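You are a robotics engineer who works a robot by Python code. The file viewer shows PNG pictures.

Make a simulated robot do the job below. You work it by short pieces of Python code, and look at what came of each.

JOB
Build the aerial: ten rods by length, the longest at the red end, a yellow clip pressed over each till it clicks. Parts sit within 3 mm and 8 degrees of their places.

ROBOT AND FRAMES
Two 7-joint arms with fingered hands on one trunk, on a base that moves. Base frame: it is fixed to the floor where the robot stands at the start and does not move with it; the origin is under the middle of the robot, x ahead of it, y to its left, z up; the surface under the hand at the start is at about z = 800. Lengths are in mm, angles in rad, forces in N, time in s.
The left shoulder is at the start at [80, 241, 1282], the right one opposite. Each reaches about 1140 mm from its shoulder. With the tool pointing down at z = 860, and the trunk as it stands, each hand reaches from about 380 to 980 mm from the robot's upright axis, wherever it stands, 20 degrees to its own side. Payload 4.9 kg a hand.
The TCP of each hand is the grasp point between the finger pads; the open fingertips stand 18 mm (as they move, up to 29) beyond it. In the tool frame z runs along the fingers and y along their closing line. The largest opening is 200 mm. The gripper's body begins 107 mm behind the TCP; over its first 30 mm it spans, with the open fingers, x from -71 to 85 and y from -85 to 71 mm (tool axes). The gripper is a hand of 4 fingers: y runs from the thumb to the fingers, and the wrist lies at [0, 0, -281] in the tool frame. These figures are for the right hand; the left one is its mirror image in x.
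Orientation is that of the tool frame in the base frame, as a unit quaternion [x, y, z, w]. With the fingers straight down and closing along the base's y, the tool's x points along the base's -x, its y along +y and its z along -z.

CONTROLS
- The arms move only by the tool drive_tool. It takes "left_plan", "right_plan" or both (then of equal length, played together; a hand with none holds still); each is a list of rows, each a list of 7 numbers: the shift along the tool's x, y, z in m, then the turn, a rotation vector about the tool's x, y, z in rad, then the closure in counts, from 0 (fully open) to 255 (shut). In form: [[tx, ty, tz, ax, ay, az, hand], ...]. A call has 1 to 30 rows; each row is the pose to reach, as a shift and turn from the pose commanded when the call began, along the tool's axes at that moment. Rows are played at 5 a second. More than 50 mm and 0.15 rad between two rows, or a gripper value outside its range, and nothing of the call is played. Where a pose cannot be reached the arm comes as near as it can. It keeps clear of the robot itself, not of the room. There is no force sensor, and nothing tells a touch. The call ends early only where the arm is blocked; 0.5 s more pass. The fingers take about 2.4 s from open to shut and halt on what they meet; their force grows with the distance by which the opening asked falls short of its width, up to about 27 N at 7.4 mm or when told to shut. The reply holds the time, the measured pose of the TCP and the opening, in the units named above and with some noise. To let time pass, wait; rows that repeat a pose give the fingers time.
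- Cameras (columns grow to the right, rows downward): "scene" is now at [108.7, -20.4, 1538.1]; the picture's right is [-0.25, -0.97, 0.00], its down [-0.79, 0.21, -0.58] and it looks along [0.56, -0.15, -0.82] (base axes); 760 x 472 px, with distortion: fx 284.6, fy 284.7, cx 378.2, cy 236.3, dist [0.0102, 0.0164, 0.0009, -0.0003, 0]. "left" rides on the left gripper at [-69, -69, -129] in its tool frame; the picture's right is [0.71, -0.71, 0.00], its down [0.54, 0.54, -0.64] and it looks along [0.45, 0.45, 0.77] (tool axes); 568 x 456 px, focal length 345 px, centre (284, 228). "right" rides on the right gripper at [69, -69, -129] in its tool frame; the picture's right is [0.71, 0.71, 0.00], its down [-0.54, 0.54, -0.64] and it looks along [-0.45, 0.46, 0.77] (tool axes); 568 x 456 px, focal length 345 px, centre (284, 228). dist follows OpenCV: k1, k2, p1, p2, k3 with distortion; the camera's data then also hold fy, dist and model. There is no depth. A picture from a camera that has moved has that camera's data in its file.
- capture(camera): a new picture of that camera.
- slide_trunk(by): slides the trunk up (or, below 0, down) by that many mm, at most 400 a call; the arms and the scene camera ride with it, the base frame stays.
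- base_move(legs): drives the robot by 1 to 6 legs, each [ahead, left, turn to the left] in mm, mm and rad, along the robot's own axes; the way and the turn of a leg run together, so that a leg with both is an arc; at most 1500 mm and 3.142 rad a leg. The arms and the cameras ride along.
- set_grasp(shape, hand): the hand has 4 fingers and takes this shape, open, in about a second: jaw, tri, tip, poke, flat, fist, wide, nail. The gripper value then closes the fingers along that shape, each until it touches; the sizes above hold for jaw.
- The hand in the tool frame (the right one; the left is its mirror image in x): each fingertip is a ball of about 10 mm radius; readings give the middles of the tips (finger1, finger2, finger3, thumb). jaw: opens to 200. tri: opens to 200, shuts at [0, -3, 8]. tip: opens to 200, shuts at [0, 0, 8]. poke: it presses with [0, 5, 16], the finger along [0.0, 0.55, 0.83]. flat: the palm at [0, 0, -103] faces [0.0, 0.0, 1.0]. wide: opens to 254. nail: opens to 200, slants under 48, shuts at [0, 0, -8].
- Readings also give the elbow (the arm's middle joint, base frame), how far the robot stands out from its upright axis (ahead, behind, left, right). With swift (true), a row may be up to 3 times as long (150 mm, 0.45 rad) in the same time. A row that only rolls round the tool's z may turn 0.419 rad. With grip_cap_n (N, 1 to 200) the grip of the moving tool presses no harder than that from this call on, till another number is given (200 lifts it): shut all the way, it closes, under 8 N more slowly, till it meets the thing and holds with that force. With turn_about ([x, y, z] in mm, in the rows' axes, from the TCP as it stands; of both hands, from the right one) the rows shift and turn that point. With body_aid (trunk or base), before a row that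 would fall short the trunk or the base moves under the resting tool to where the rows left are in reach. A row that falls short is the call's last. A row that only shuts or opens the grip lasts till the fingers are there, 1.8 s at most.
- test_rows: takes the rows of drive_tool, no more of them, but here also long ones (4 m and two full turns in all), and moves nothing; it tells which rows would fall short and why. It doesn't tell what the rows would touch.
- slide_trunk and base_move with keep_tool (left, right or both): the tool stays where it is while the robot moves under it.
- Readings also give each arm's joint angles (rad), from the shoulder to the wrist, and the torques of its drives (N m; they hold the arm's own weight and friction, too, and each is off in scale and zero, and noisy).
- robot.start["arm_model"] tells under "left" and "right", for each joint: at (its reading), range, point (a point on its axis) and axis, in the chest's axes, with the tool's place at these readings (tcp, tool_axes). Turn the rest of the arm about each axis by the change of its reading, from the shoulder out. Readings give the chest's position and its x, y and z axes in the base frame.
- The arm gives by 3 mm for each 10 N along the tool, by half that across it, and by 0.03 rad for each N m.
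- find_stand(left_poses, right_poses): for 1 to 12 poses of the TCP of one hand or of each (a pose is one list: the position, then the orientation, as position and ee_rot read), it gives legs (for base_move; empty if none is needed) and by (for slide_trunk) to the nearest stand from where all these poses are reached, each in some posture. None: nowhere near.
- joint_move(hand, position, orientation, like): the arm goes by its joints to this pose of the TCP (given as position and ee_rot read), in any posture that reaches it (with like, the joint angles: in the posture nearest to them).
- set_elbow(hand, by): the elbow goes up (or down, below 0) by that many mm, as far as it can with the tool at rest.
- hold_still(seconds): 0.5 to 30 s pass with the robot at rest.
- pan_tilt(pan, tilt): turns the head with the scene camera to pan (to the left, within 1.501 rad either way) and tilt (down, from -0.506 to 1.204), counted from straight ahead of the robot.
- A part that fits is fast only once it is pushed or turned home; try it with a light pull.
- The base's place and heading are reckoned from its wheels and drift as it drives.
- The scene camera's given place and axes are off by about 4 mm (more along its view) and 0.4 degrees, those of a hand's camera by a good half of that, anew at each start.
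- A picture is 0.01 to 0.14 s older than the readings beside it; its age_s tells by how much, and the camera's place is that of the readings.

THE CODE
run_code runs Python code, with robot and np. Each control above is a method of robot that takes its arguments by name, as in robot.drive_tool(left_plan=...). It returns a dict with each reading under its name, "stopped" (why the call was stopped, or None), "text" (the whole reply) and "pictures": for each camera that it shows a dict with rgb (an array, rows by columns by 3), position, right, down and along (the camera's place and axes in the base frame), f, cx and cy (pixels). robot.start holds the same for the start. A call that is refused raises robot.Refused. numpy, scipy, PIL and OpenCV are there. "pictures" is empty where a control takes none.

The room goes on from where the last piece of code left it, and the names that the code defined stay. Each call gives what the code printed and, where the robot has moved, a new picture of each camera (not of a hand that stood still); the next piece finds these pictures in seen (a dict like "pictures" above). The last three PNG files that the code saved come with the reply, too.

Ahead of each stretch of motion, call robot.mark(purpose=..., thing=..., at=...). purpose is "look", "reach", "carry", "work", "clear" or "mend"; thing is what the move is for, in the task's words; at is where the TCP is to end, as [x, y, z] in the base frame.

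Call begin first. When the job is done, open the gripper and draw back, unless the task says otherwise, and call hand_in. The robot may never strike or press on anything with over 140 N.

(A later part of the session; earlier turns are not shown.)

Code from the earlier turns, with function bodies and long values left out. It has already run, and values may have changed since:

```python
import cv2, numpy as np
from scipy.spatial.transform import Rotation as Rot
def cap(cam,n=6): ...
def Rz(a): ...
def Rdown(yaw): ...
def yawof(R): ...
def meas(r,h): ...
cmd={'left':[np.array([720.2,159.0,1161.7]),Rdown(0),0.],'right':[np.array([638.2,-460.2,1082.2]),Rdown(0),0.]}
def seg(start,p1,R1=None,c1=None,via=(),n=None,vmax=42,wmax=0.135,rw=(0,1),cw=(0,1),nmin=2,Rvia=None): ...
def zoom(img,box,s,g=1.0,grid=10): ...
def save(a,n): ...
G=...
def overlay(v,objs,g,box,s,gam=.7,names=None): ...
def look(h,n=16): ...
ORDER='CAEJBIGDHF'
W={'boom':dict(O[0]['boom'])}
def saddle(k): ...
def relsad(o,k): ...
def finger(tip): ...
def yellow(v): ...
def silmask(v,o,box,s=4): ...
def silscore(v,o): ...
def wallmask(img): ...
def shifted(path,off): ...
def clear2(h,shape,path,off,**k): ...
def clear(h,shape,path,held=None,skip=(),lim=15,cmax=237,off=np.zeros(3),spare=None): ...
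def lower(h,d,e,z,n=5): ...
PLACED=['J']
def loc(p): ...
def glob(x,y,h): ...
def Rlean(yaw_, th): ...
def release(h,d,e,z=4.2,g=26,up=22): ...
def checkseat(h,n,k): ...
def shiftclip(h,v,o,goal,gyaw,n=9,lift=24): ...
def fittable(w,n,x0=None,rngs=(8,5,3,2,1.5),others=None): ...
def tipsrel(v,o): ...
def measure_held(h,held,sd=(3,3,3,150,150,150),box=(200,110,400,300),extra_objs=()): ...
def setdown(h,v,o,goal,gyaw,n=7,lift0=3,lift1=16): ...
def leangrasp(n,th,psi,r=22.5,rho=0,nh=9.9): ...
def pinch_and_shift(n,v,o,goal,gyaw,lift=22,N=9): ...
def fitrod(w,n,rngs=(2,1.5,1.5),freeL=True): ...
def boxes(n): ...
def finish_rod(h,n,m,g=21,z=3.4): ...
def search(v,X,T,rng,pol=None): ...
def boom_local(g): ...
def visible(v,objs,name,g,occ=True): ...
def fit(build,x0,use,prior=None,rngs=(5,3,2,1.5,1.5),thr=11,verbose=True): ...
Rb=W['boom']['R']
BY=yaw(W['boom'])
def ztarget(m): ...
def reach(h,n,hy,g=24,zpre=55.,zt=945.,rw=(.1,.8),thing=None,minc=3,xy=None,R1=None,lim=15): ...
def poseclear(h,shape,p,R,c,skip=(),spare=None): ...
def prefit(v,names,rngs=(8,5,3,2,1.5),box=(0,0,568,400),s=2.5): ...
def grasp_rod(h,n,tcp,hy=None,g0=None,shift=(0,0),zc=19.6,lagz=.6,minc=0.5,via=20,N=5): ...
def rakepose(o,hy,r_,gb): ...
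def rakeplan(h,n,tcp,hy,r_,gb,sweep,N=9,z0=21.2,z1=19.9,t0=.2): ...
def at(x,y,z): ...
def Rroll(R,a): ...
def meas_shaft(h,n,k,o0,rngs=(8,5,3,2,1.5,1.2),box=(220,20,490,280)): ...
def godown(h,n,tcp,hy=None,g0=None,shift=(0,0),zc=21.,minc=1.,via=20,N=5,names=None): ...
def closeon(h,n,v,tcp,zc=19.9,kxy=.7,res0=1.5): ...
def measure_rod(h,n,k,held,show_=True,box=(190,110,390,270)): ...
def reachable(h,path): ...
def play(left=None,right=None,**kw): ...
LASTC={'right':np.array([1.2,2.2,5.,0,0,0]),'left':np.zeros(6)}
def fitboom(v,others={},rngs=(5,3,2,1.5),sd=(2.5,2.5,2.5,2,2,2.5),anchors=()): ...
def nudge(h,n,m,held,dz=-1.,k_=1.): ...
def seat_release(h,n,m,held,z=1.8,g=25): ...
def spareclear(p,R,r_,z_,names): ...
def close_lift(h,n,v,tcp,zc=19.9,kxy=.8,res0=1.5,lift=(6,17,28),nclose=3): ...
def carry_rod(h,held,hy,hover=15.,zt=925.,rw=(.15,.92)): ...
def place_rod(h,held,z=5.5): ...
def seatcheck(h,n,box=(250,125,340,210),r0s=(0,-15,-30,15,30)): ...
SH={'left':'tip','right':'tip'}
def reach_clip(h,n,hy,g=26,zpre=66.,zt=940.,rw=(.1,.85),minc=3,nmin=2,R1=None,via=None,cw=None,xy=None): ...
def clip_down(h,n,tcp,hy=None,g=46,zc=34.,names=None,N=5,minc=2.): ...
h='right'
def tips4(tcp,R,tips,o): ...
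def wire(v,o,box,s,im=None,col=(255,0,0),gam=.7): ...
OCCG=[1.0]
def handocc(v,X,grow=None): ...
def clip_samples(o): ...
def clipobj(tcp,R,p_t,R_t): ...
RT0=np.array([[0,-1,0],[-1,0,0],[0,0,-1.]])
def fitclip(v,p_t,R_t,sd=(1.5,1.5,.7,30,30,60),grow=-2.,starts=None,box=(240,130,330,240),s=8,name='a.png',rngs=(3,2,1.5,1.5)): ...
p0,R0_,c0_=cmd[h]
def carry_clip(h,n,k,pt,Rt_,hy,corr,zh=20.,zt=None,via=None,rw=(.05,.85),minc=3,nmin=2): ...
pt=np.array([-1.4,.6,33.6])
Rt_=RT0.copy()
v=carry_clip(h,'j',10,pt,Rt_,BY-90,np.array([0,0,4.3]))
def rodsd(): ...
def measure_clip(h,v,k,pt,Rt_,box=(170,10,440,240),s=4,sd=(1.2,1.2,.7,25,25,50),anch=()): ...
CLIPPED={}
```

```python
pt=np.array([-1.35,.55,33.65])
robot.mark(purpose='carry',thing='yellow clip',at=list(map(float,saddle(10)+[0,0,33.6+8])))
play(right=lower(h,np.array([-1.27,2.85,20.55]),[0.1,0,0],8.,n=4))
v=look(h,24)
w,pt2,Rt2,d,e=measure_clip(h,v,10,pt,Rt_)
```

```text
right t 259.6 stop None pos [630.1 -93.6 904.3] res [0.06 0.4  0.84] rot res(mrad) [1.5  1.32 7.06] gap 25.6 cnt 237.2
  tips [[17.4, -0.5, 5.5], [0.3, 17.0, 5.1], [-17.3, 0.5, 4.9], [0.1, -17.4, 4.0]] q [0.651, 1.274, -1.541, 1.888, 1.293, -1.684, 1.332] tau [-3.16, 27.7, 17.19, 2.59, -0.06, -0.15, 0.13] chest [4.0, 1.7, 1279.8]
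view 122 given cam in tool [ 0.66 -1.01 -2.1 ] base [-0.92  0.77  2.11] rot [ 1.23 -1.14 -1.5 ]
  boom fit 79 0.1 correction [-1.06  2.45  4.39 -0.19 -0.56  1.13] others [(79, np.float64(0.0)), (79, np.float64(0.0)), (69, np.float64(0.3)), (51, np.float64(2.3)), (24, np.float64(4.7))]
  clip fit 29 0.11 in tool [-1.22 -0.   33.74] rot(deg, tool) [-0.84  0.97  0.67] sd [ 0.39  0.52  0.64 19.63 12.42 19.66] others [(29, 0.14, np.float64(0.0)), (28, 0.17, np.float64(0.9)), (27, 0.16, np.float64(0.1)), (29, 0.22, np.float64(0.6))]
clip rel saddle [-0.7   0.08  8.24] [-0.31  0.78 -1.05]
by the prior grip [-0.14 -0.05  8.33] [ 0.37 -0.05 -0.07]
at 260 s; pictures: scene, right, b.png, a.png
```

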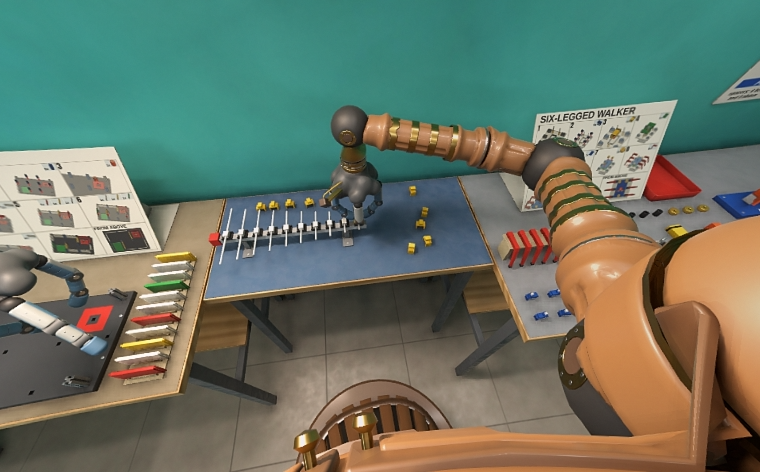

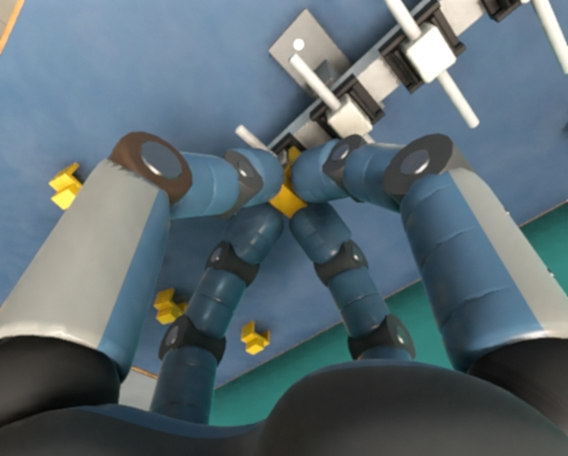

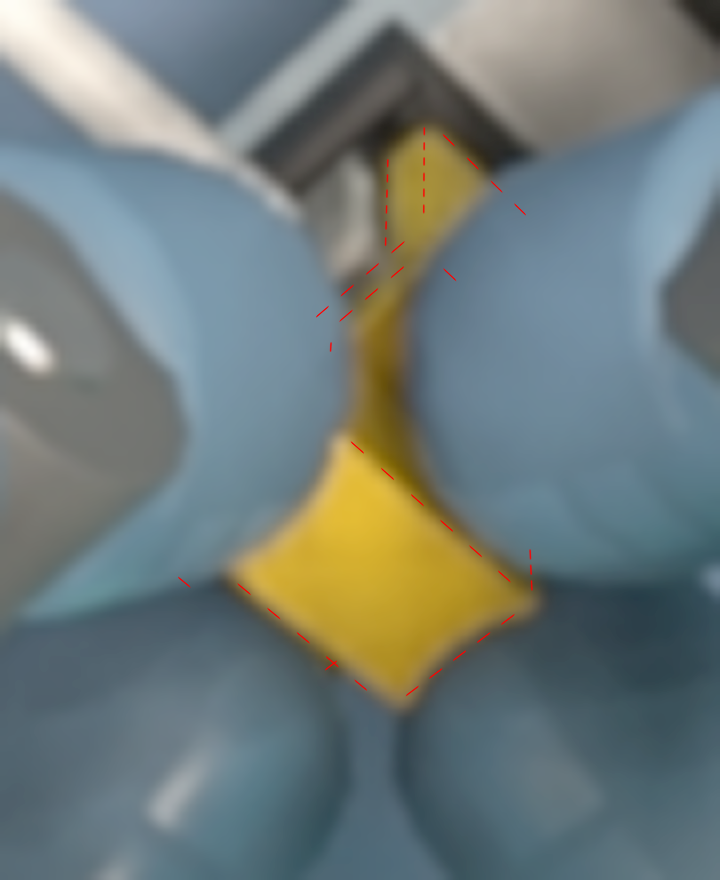

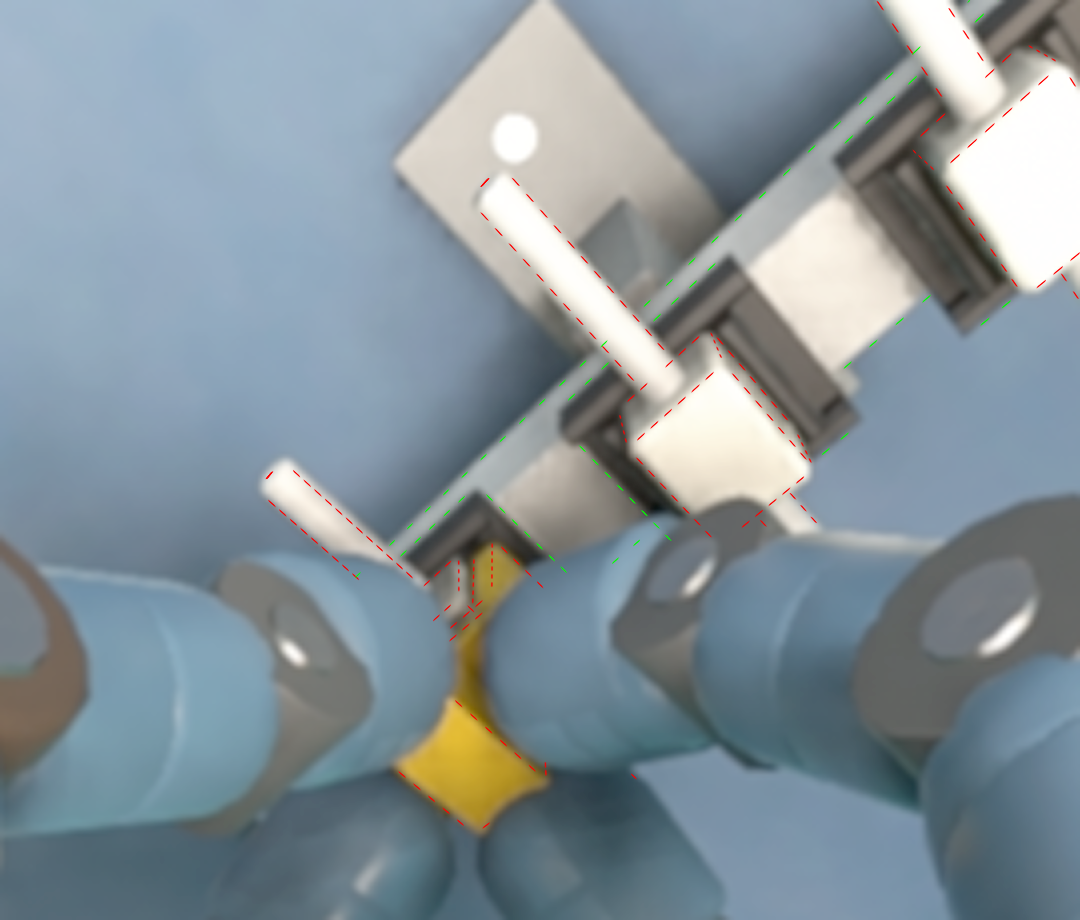

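```python
p0,R0_,c0_=cmd[h]
s=Rb@np.array([.35,0,0])
robot.mark(purpose='work',thing='yellow clip',at=list(map(float,saddle(10)+[0,0,33.6])))
play(right=[[p0+s+[0,0,-z],R0_,c0_] for z in (3,6,8.5,10)])
v=look(h,24)
w,pt2,Rt2,d,e=measure_clip(h,v,10,pt,Rt_,sd=(1.2,1.2,1.5,30,30,50))
```

```text
right t 260.5 stop None pos [629.7 -93.3 897.6] res [-0.69  0.75  4.14] rot res(mrad) [ 2.82 -0.17  7.06] gap 25.6 cnt 237.2
  tips [[17.4, -0.5, 5.5], [0.3, 17.0, 5.1], [-17.3, 0.5, 4.9], [0.1, -17.4, 4.0]] q [0.653, 1.264, -1.55, 1.883, 1.281, -1.677, 1.328] tau [-3.63, 24.47, 13.81, 1.44, -0.29, -0.12, 0.09] chest [3.9, 2.5, 1278.7]
view 123 given cam in tool [ 2.1  -0.48 -0.89] base [-0.23  2.14  0.89] rot [-0.45 -1.52 -2.3 ]
  boom fit 75 0.08 correction [-0.88  2.61  4.39 -0.33 -0.4   0.95] others [(75, np.float64(0.0)), (75, np.float64(0.0)), (75, np.float64(0.0)), (44, np.float64(4.0)), (17, np.float64(2.9))]
  clip fit 34 0.16 in tool [-1.15  0.01 33.79] rot(deg, tool) [-1.17  1.    0.41] sd [ 0.52  0.67  1.08 21.53 13.57 19.98] others [(33, 0.15, np.float64(0.0)), (31, 0.16, np.float64(0.5)), (35, 0.26, np.float64(0.5)), (33, 0.24, np.float64(0.5))]
clip rel saddle [-0.92  0.63  1.49] [-0.06  1.18 -1.15]
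by the prior grip [-0.37  0.43  1.63] [ 0.36  0.02 -0.15]
at 261 s; pictures: scene, right, b.png, a.png
```

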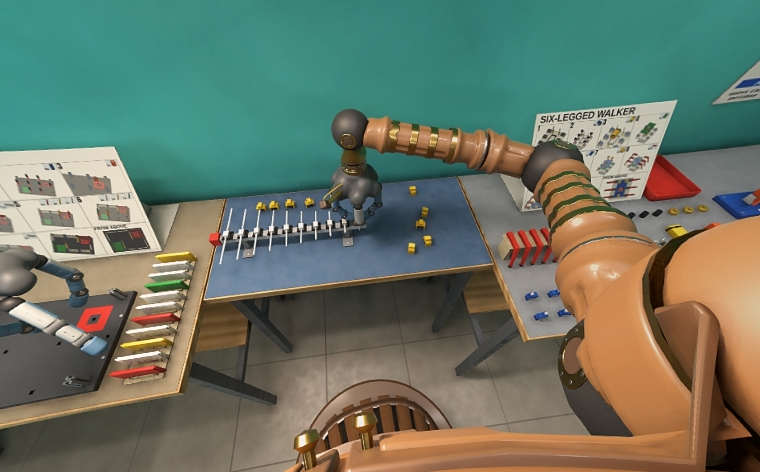

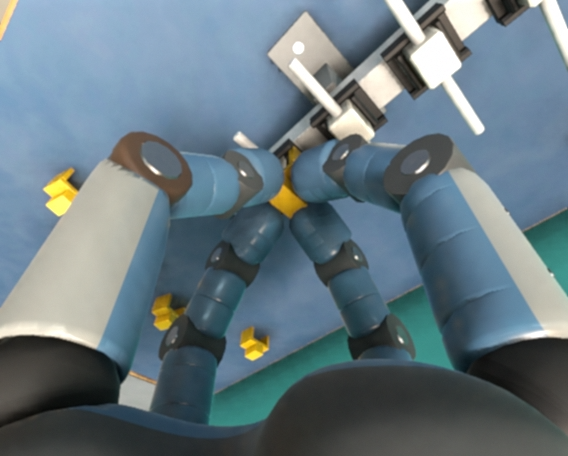

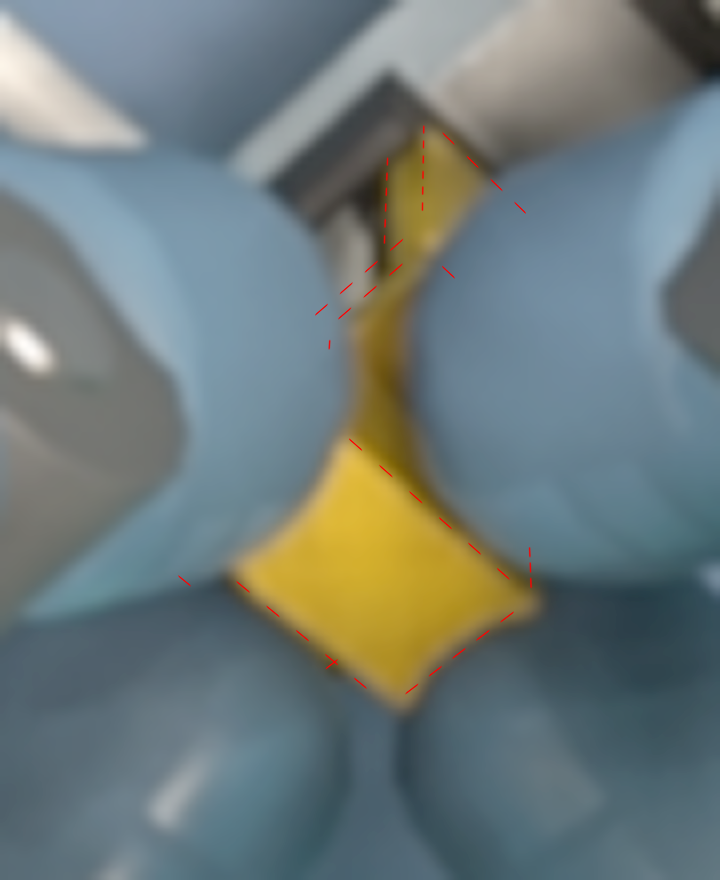

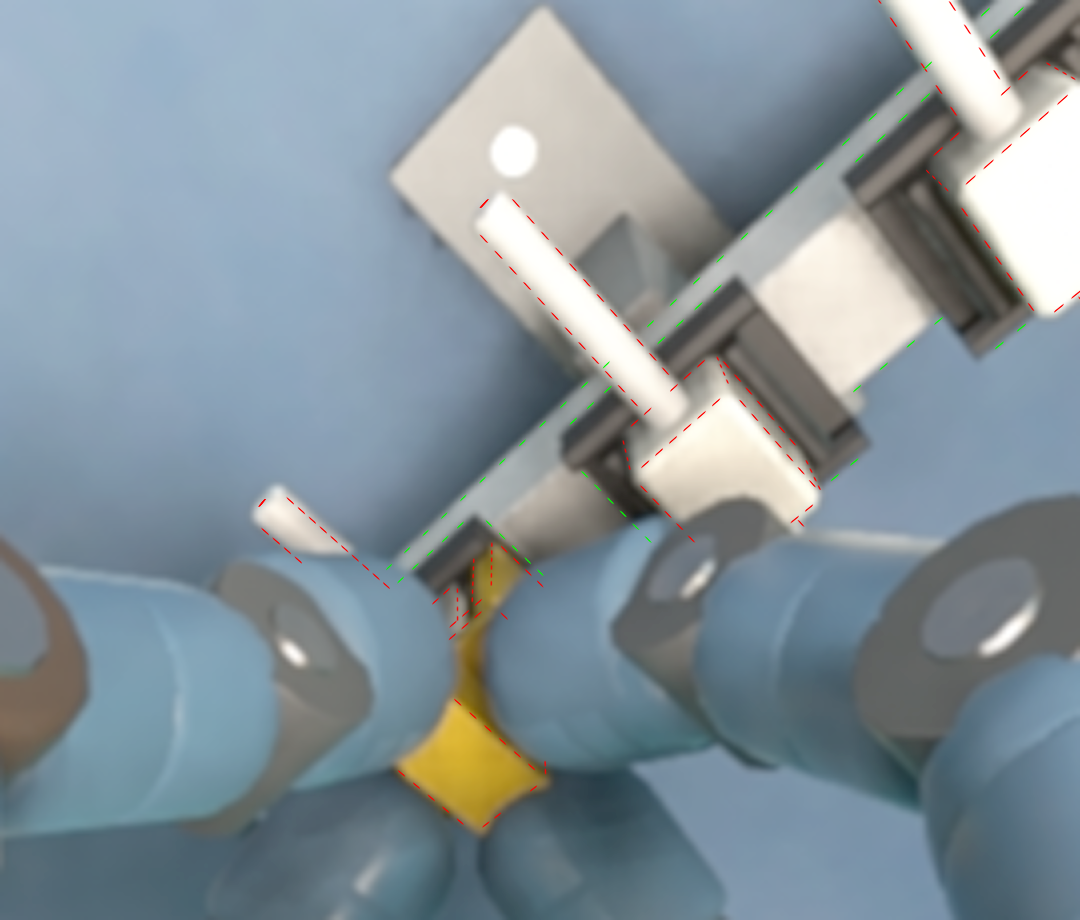

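```python
p0,R0_,c0_=cmd[h]
play(right=[[p0+[0,0,-z],R0_,c0_] for z in (2,4)])
v=look(h,24)
w,pt2,Rt2,d,e=measure_clip(h,v,10,pt,Rt_,sd=(1.2,1.2,1.5,30,30,50))
```

```text
right t 261.1 stop None pos [629.9 -93.4 897.4] res [-0.49  0.65  7.94] rot res(mrad) [ 5.65 -0.35  7.06] gap 25.7 cnt 237.2
  tips [[17.4, -0.5, 5.5], [-0.1, 16.1, 4.1], [-17.3, 0.5, 4.9], [0.1, -17.4, 4.0]] q [0.653, 1.262, -1.55, 1.88, 1.279, -1.676, 1.325] tau [-2.45, 21.55, 10.47, 0.2, -0.65, 0.04, 0.02] chest [2.4, 2.4, 1280.0]
view 124 given cam in tool [ 2.45 -0.7  -0.68] base [-0.41  2.51  0.69] rot [-2.31 -2.65 -2.28]
  boom fit 75 0.07 correction [-0.8   2.59  4.27 -0.53 -0.44  1.43] others [(75, np.float64(0.0)), (75, np.float64(0.0)), (58, np.float64(0.8)), (54, np.float64(3.1)), (18, np.float64(5.5))]
  clip fit 32 0.13 in tool [-1.26  0.09 33.89] rot(deg, tool) [-1.    0.97 -0.36] sd [ 0.52  0.64  1.08 20.78 13.78 18.51] others [(32, 0.13, np.float64(0.0)), (34, 0.24, np.float64(0.4)), (33, 0.22, np.float64(0.4)), (33, 0.25, np.float64(0.4))]
clip rel saddle [-0.55  0.52  1.07] [ 0.73  1.02 -1.26]
by the prior grip [-0.08  0.44  1.31] [ 0.39  0.01 -0.3 ]
at 261 s; pictures: scene, b.png, a.png
```

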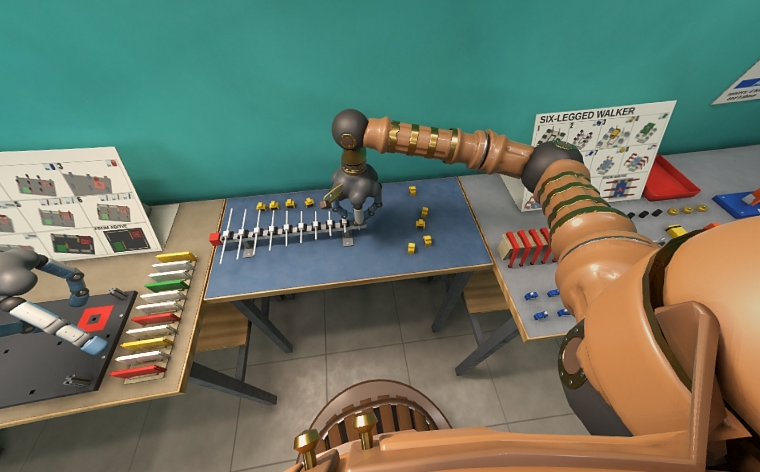

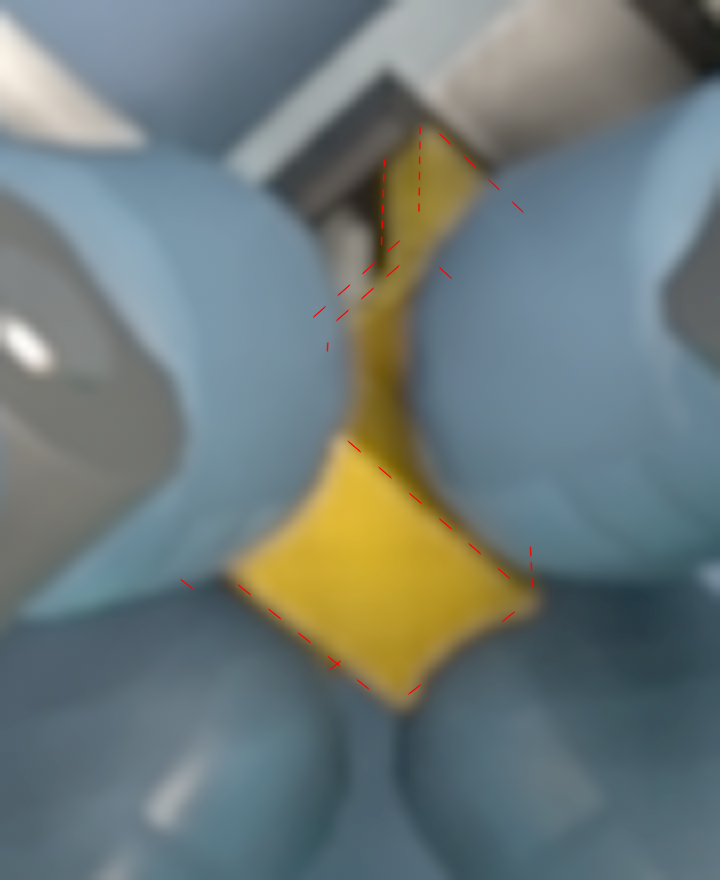

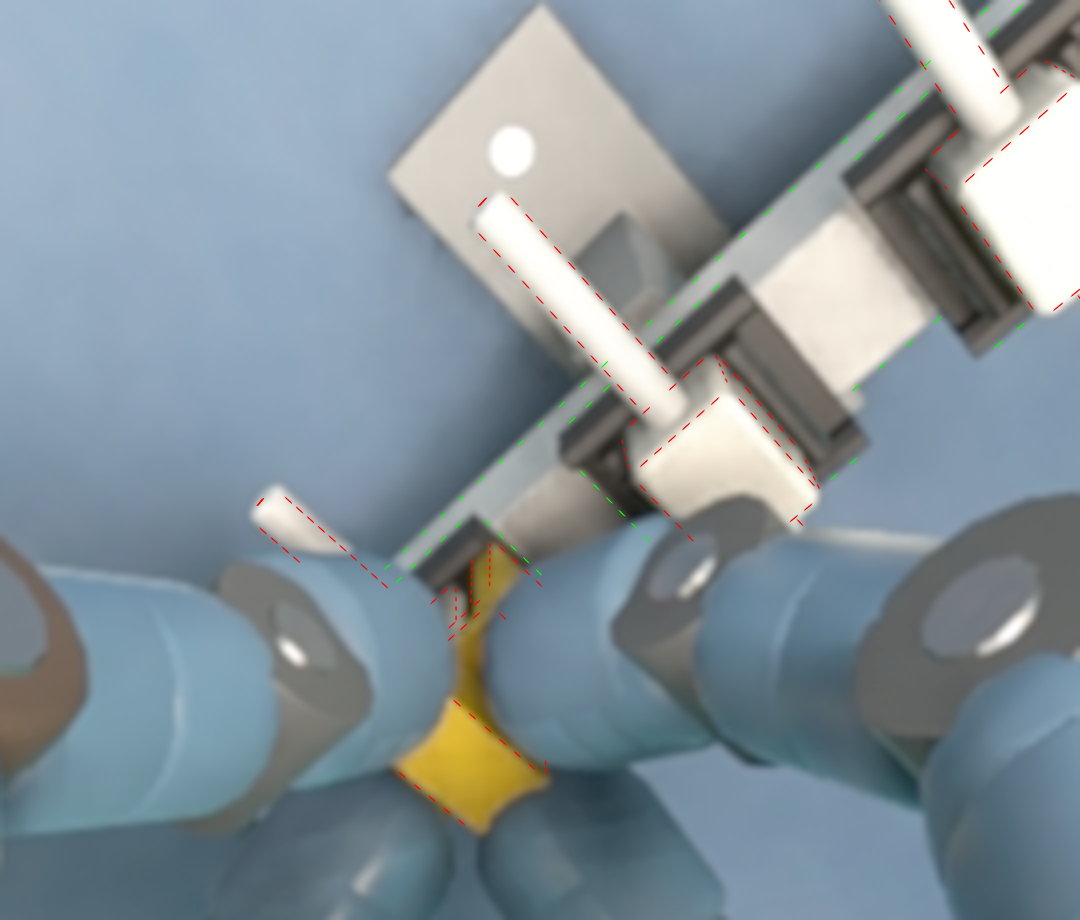

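```python
p0,R0_,c0_=cmd[h]
play(right=[[p0+[0,0,z],R0_,c0_] for z in (4,7.5,9.3)])
v=look(h,24)
w,pt2,Rt2,d,e=measure_clip(h,v,10,pt,Rt_,sd=(1.2,1.2,1.5,30,30,50))
```

```text
right t 261.9 stop None pos [630.  -93.6 897.8] res [-0.39  0.45 -0.96] rot res(mrad) [ 4.32  1.15 -1.41] gap 24.9 cnt 237.2
  tips [[17.4, -0.5, 5.5], [0.1, 16.2, 4.4], [-14.6, 0.3, 5.6], [0.1, -17.4, 4.0]] q [0.654, 1.262, -1.546, 1.883, 1.281, -1.681, 1.333] tau [-0.85, 28.38, 18.79, 2.99, -0.74, -0.82, 0.12] chest [3.9, 2.3, 1279.0]
view 125 given cam in tool [ 1.09 -0.39 -0.19] base [-0.25  1.12  0.2 ] rot [ 1.07 -0.72  2.2 ]
  boom fit 74 0.1 correction [-0.94  2.76  4.46 -0.76 -0.39  2.69] others [(74, np.float64(0.0)), (74, np.float64(0.0)), (60, np.float64(1.2)), (53, np.float64(2.9)), (14, np.float64(2.3))]
  clip fit 31 0.13 in tool [-1.21 -0.33 34.19] rot(deg, tool) [-0.97  0.83  0.58] sd [ 0.51  0.68  1.12 22.49 14.27 22.37] others [(30, 0.11, np.float64(0.1)), (30, 0.2, np.float64(0.9)), (28, 0.27, np.float64(0.8)), (27, 0.25, np.float64(0.8))]
clip rel saddle [-1.06  0.47  1.35] [-0.61  0.9  -1.03]
by the prior grip [-0.18  0.33  1.89] [-0.03 -0.07 -0.2 ]
at 262 s; pictures: scene, b.png, a.png
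```

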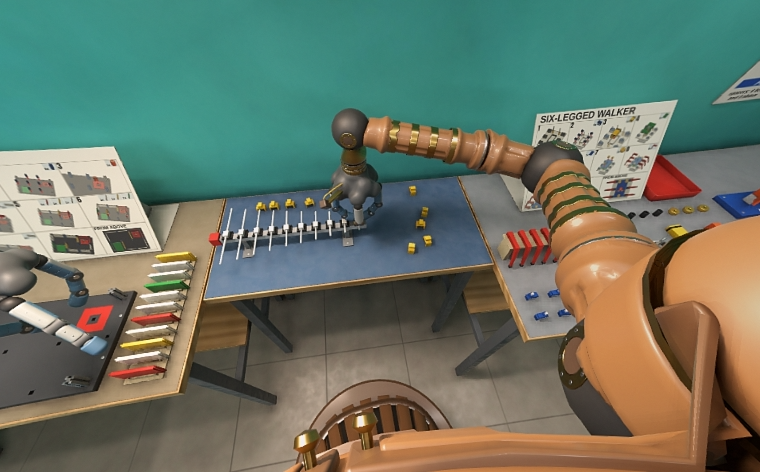

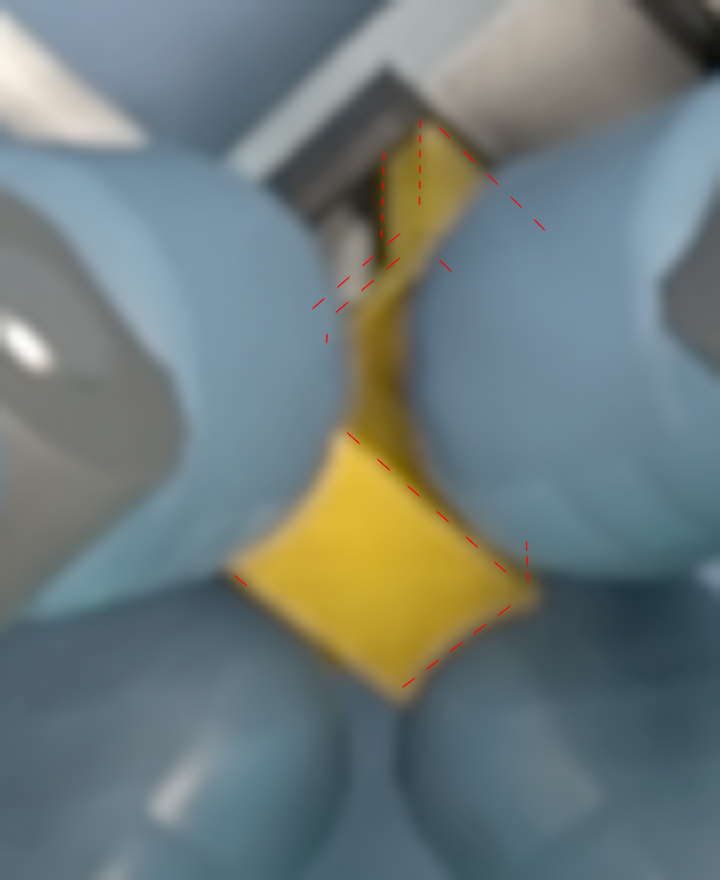

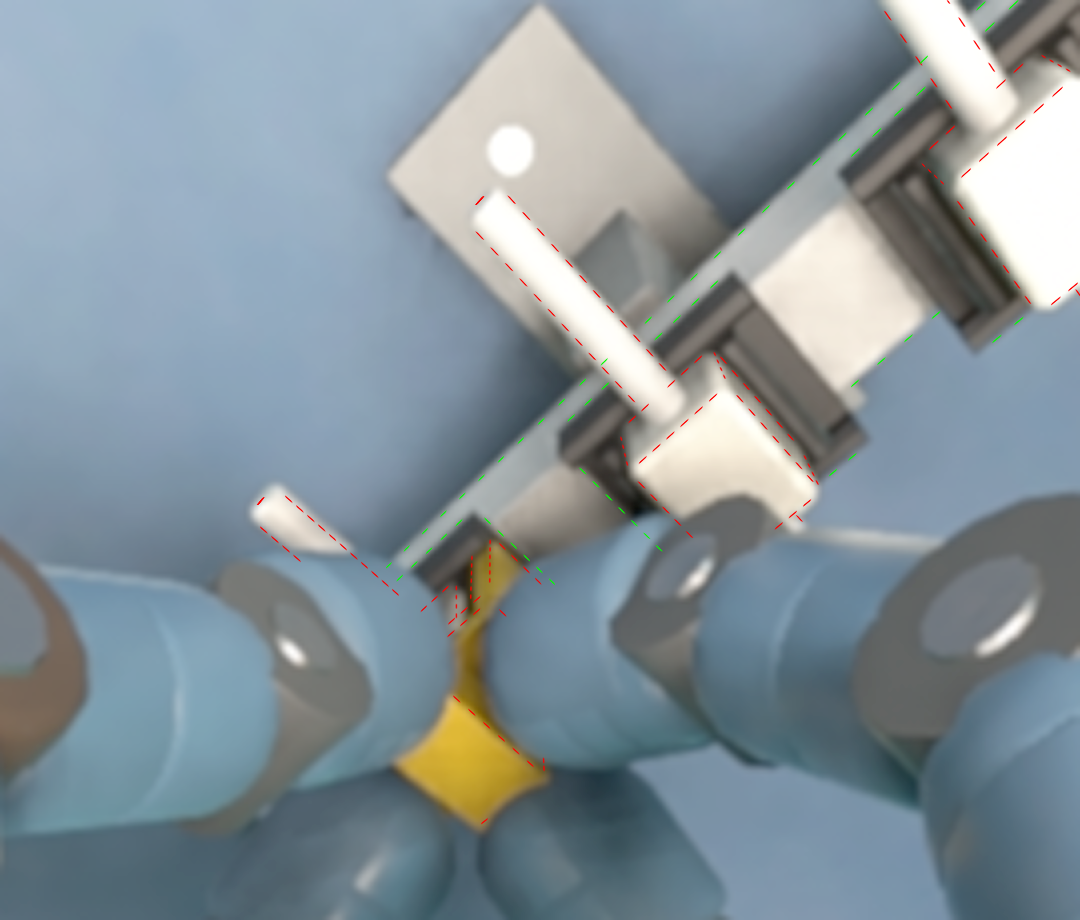

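```python
p0,R0_,c0_=cmd[h]
play(right=[[p0+[0,0,z],R0_,c0_] for z in (2.5,)])
v=look(h,24)
w,pt2,Rt2,d,e=measure_clip(h,v,10,pt2,Rt_,sd=(1.2,1.2,2,30,30,50))
```

```text
right t 262.5 stop None pos [630.3 -94.5 902.1] res [-0.09 -0.45  0.84] rot res(mrad) [ 2.82 -0.17 -2.91] gap 24.8 cnt 237.2
  tips [[17.4, -0.5, 5.5], [0.1, 16.2, 4.4], [-16.9, 0.6, 4.8], [0.1, -17.4, 4.0]] q [0.653, 1.264, -1.541, 1.887, 1.285, -1.686, 1.337] tau [-2.94, 27.57, 17.06, 1.92, -0.03, -0.37, 0.03] chest [3.9, 1.9, 1279.4]
view 126 given cam in tool [ 1.03 -1.74 -1.29] base [-1.59  1.24  1.29] rot [0.01 0.27 2.32]
  boom fit 75 0.09 correction [-1.24  3.48  3.79 -0.36 -0.5   2.28] others [(75, np.float64(0.0)), (53, np.float64(2.7)), (52, np.float64(2.3)), (47, np.float64(3.5)), (12, np.float64(3.8))]
  clip fit 35 0.17 in tool [-1.4   0.18 34.34] rot(deg, tool) [2.55 0.43 0.45] sd [ 0.55  0.68  1.24 18.41 13.74 17.75] others [(35, 0.17, np.float64(0.0)), (32, 0.16, np.float64(0.5)), (31, 0.2, np.float64(0.7)), (30, 0.18, np.float64(0.6))]
clip rel saddle [-0.48  0.07  4.83] [-0.57 -2.53 -0.57]
by the prior grip [-0.99  0.27  4.98] [-0.14  0.02 -0.15]
at 262 s; pictures: scene, right, b.png, a.png
```

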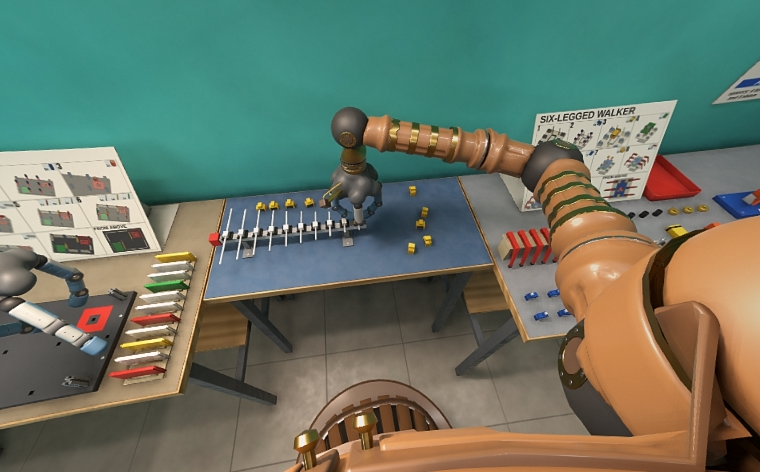

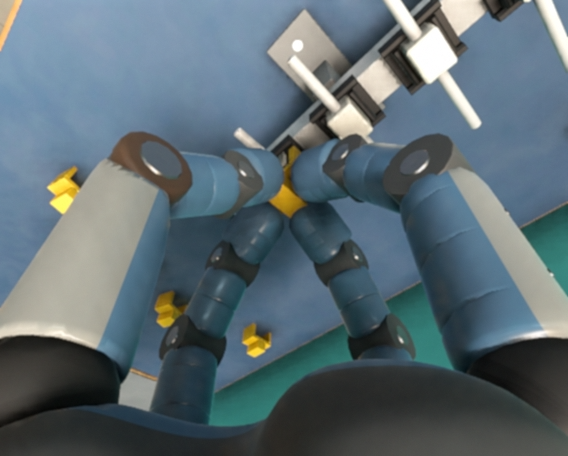

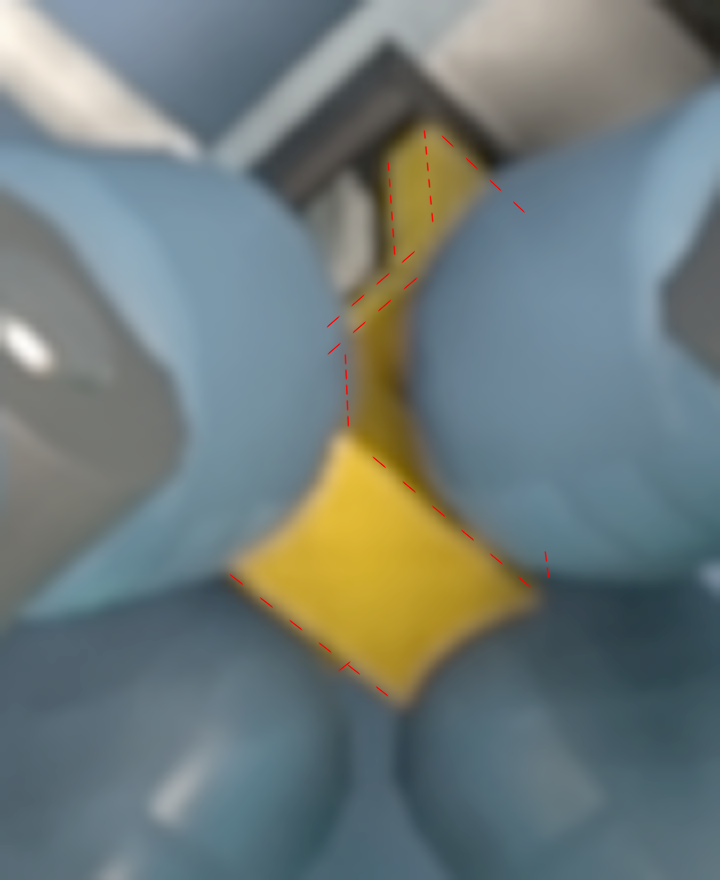

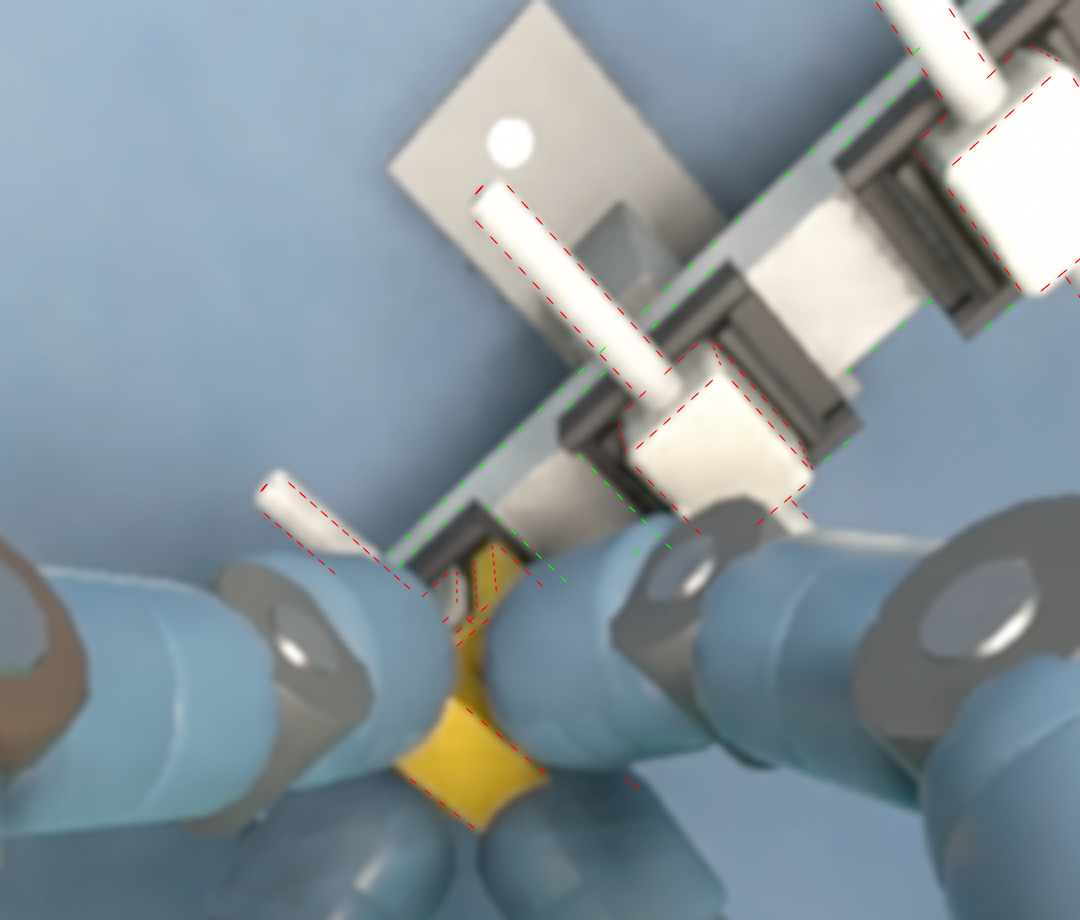

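```python
p0,R0_,c0_=cmd[h];print(p0)
robot.mark(purpose='mend',thing='yellow clip',at=list(map(float,saddle(10)+[0,0,33.6])))
q0=p0+[-.3,.4,0]
LOG=[]
def step(h,path,tag=''):
    import io,contextlib
    with contextlib.redirect_stdout(io.StringIO()):r=play(**{h:path})
    p,R=meas(r,h);tau=np.array(r[h+'_joint torques'])
    print(tag,'t',r['time_s'],'cmd z %.1f'%cmd[h][0][2],'pos',p,'res',p-cmd[h][0],'tau',tau[:4],'tips',np.array(r[h+'_fingertips'])[:,2],np.hypot(*np.array(r[h+'_fingertips'])[:,:2].T));LOG.append((h,cmd[h][0].copy(),p,tau));return r,p
step(h,[[np.r_[q0[:2],z],R0_,c0_] for z in (904,905.5,903.5,901,899.7)])
for z in (898.5,897.3,896.1,894.9,893.2):
    r,p=step(h,[[np.r_[q0[:2],z],R0_,c0_]])
```

```text
[630.39 -94.05 901.26]
 t 263.7 cmd z 899.7 pos [629.6 -93.2 899.7] res [-0.49  0.45  0.  ] tau [-2.32 27.32 17.01  2.25] tips [5.5 4.4 4.8 4. ] [17.41 16.2  16.91 17.4 ]
 t 264.3 cmd z 898.5 pos [629.7 -92.8 898.8] res [-0.39  0.85  0.3 ] tau [-3.69 27.12 18.05  2.94] tips [5.5 4.4 4.8 4. ] [17.41 16.2  16.91 17.4 ]
 t 264.7 cmd z 897.3 pos [629.5 -94.3 898.6] res [-0.59 -0.65  1.3 ] tau [-3.68 26.16 15.62  1.89] tips [5.5 4.4 4.8 4. ] [17.41 16.2  16.91 17.4 ]
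 t 265.3 cmd z 896.1 pos [630.6 -93.  898.1] res [0.51 0.65 2.  ] tau [-2.74 26.65 16.88  2.6 ] tips [5.5 4.4 4.8 4. ] [17.41 16.2  16.91 17.4 ]
 t 265.5 cmd z 894.9 pos [630.4 -93.1 898.1] res [0.31 0.55 3.2 ] tau [-1.95 25.54 14.09  2.3 ] tips [5.5 4.4 4.8 4. ] [17.41 16.2  16.91 17.4 ]
 t 266.0 cmd z 893.2 pos [630.4 -93.  898. ] res [0.31 0.65 4.8 ] tau [-3.6  23.75 12.71  1.51] tips [5.5 4.4 4.8 5.2] [17.41 16.2  16.91 15.8 ]
at 266 s; pictures: scene, right
```

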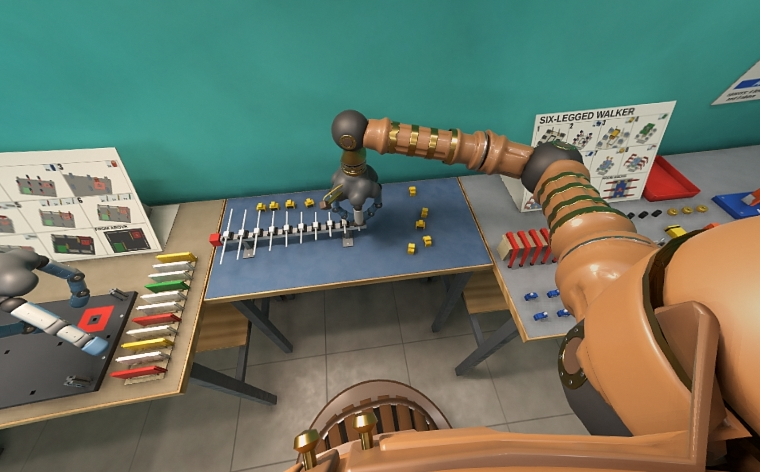

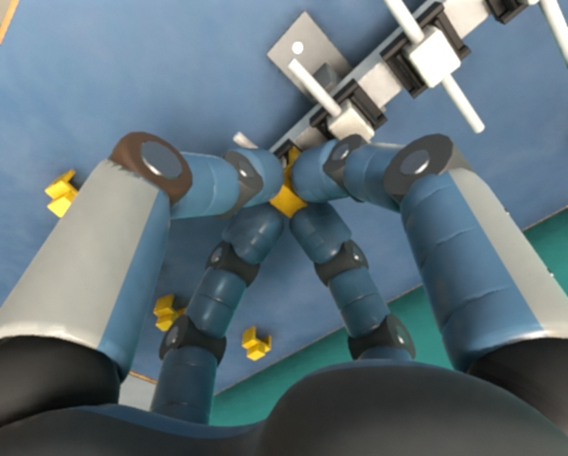

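```python
ims=[]
def snap(h,box=(250,125,330,225),s=6):
    c=cap(h,16);return zoom(c['rgb'],box,s,.7)
ims.append(snap(h))
for z in (890.5,888,885.5):
    r,p=step(h,[[np.r_[q0[:2],z],R0_,c0_]]);ims.append(snap(h))
save(np.hstack(ims),'c.png')
v=look(h,24)
w,pt2,Rt2,d,e=measure_clip(h,v,10,pt2,Rt_,sd=(1.2,1.2,2,30,30,50))
```

```text
t 266.4 cmd z 890.5 pos [630.5 -93.  897.8] res [0.41 0.65 7.3 ] tau [-2.33 21.62 10.11  0.46] tips [5.5 4.4 4.8 5.5] [17.41 16.2  16.91 16.3 ]
 t 266.9 cmd z 888.0 pos [630.4 -92.9 897.6] res [0.31 0.75 9.6 ] tau [-3.46 20.21  8.34 -0.18] tips [5.5 4.4 4.8 4.6] [17.41 16.2  16.91 16.2 ]
 t 267.2 cmd z 885.5 pos [630.3 -92.6 897.7] res [ 0.21  1.05 12.2 ] tau [-4.11 18.18  6.96 -0.92] tips [5.5 3.5 4.3 4.6] [17.41 16.3  16.91 16.2 ]
view 127 given cam in tool [ 0.47 -1.18 -1.08] base [-1.11  0.61  1.08] rot [ 1.19 -2.   -1.14]
  boom fit 73 0.08 correction [-1.41  2.1   3.94 -0.4  -0.4   0.91] others [(73, np.float64(0.0)), (73, np.float64(0.0)), (71, np.float64(0.1)), (60, np.float64(2.1)), (17, np.float64(4.1))]
  clip fit 32 0.13 in tool [-1.39  0.03 33.6 ] rot(deg, tool) [-0.68  0.88  0.25] sd [ 0.56  0.7   1.22 21.5  13.71 19.27] others [(32, 0.13, np.float64(0.0)), (32, 0.14, np.float64(0.0)), (32, 0.18, np.float64(0.7)), (28, 0.16, np.float64(0.4))]
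clip rel saddle [-0.77  0.59  1.34] [-0.39  0.85 -1.04]
by the prior grip [-0.62  0.58  0.59] [-0.13  0.18 -0.15]
at 267 s; pictures: scene, c.png, b.png, a.png
```

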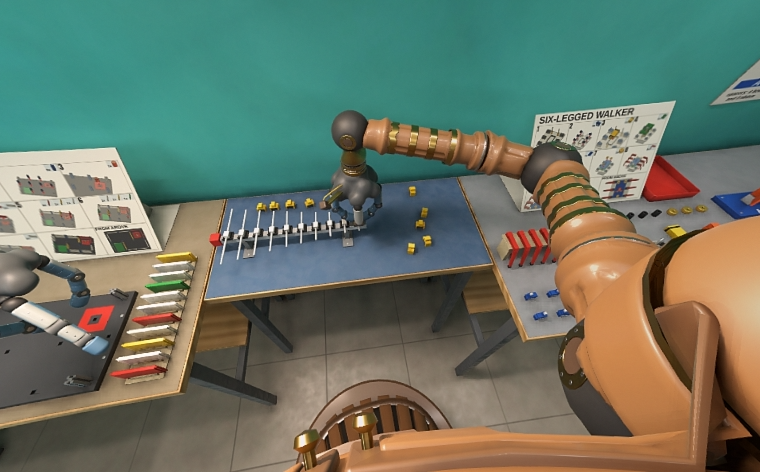

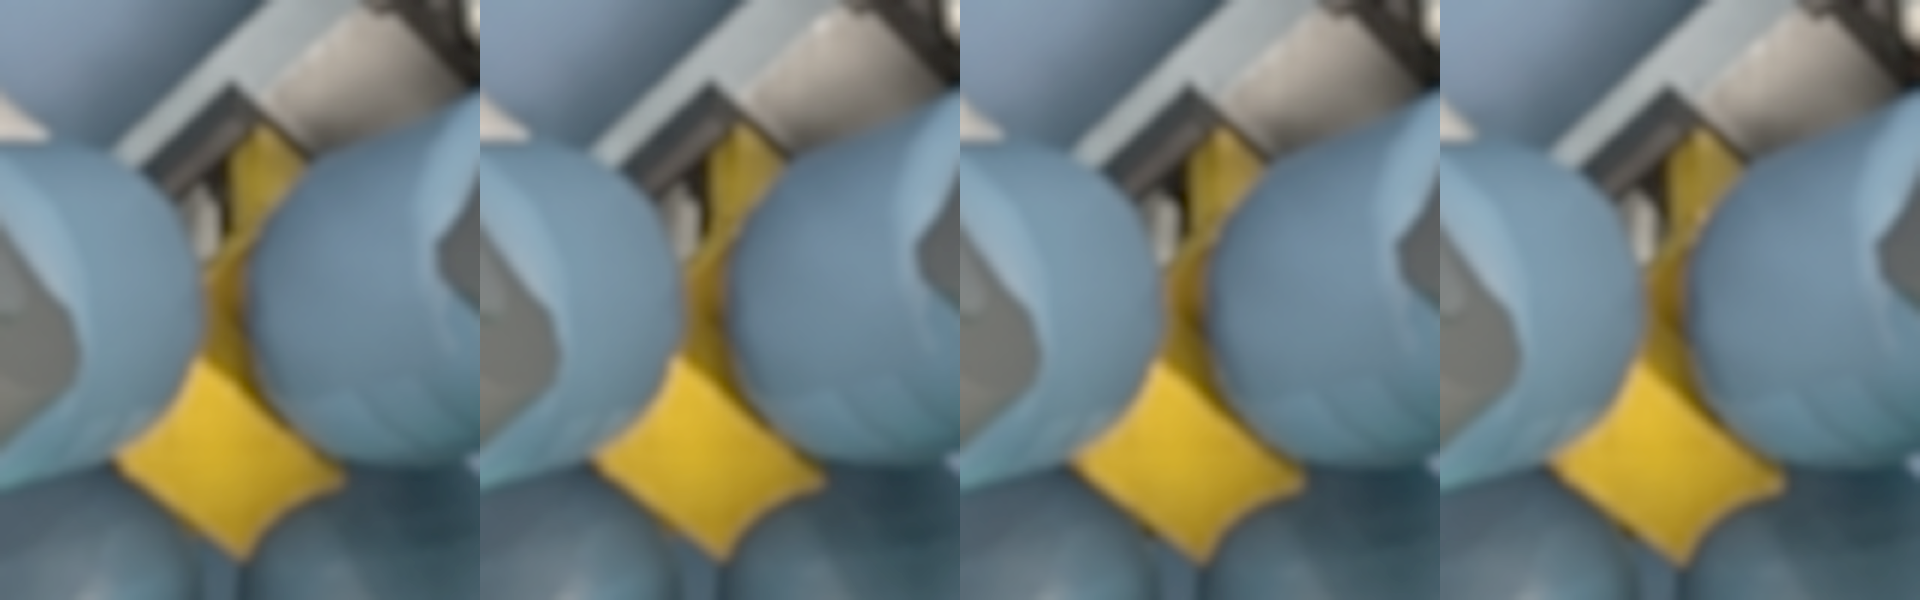

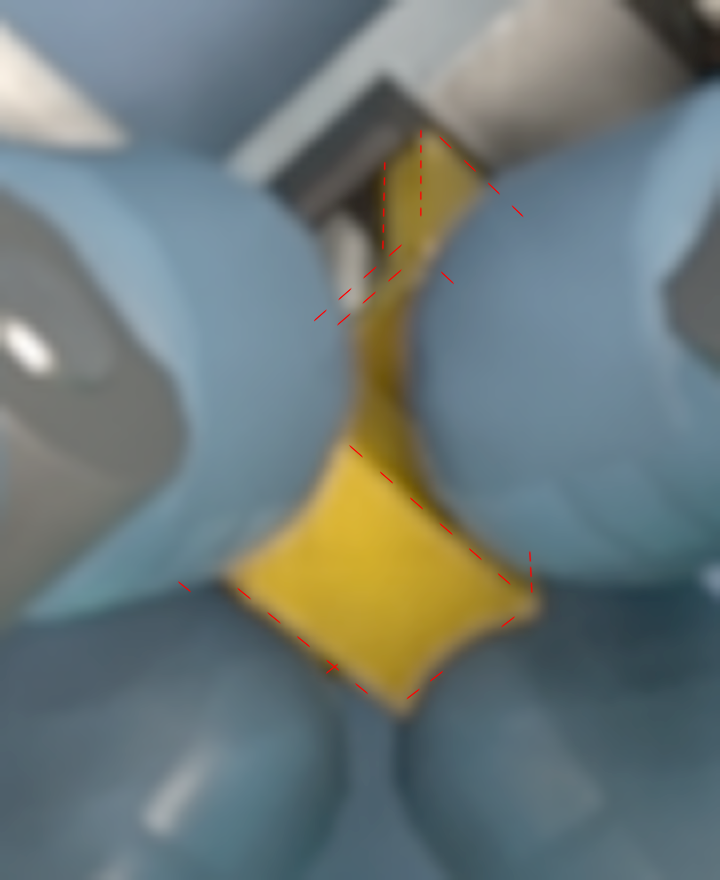

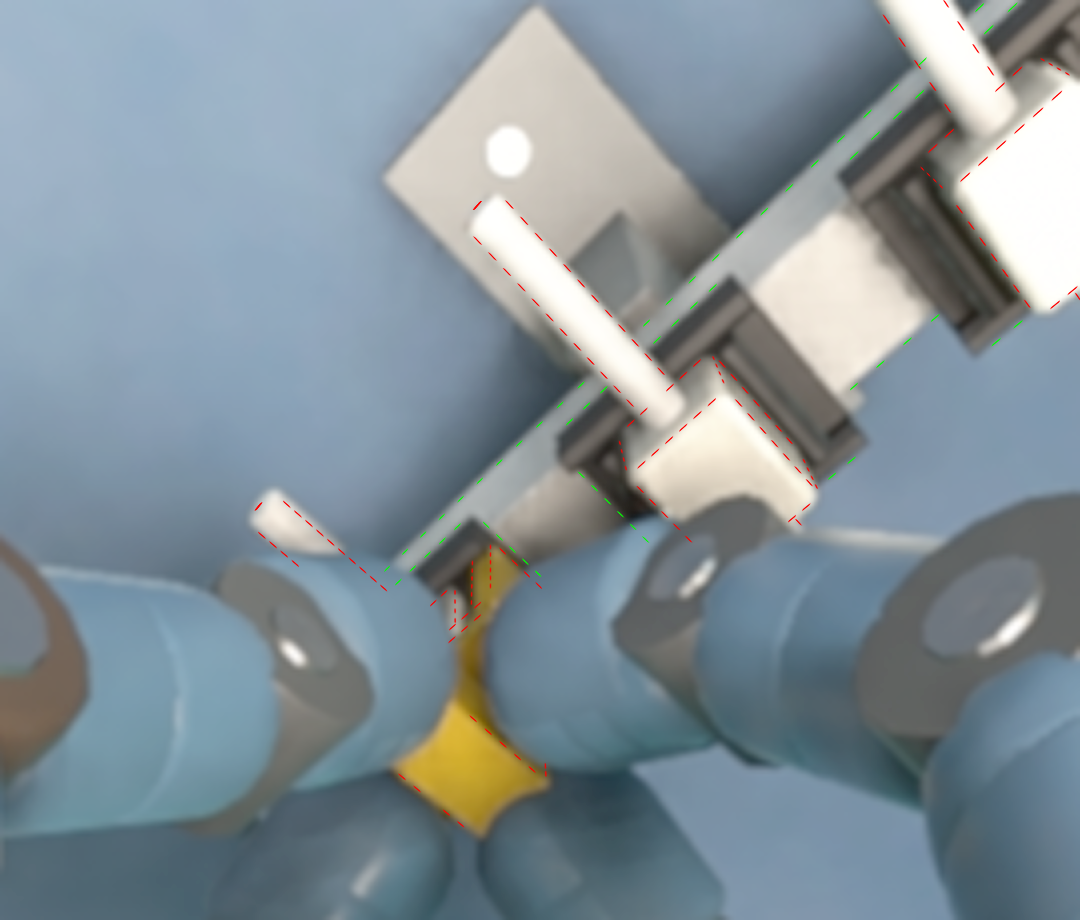

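```python
robot.mark(purpose='work',thing='yellow clip',at=list(map(float,saddle(10)+[0,0,33.6])))
ims=[snap(h)]
r,p=step(h,[[np.r_[q0[:2],z],R0_,c0_] for z in (890,895,898,899.3)]);ims.append(snap(h))
save(np.hstack(ims),'c.png')
v=look(h,24)
w,pt2,Rt2,d,e=measure_clip(h,v,10,pt2,Rt_,sd=(1.2,1.2,2,30,30,50))
```

```text
t 268.2 cmd z 899.3 pos [630.6 -93.3 898.3] res [ 0.51  0.35 -1.  ] tau [-3.38 29.57 20.53  4.3 ] tips [5.5 4.6 5.1 5. ] [17.41 15.7  15.9  16.6 ]
view 128 given cam in tool [ 0.5  -2.17 -1.  ] base [-2.09  0.77  1.01] rot [-0.24 -1.4  -2.26]
  boom fit 73 0.09 correction [-1.76  2.74  4.05 -0.58 -0.34  2.06] others [(73, np.float64(0.0)), (73, np.float64(0.0)), (64, np.float64(0.2)), (52, np.float64(3.0)), (17, np.float64(4.3))]
  clip fit 33 0.11 in tool [-1.12 -0.17 33.74] rot(deg, tool) [-0.85  0.92  0.19] sd [ 0.56  0.71  1.22 22.15 13.53 19.53] others [(33, 0.13, np.float64(0.0)), (33, 0.13, np.float64(0.0)), (33, 0.19, np.float64(0.4)), (33, 0.23, np.float64(0.3))]
clip rel saddle [-1.15  0.73  1.9 ] [-0.35  0.78 -0.96]
by the prior grip [-0.96  0.46  2.04] [-0.15 -0.06 -0.05]
at 268 s; pictures: scene, c.png, b.png, a.png
```

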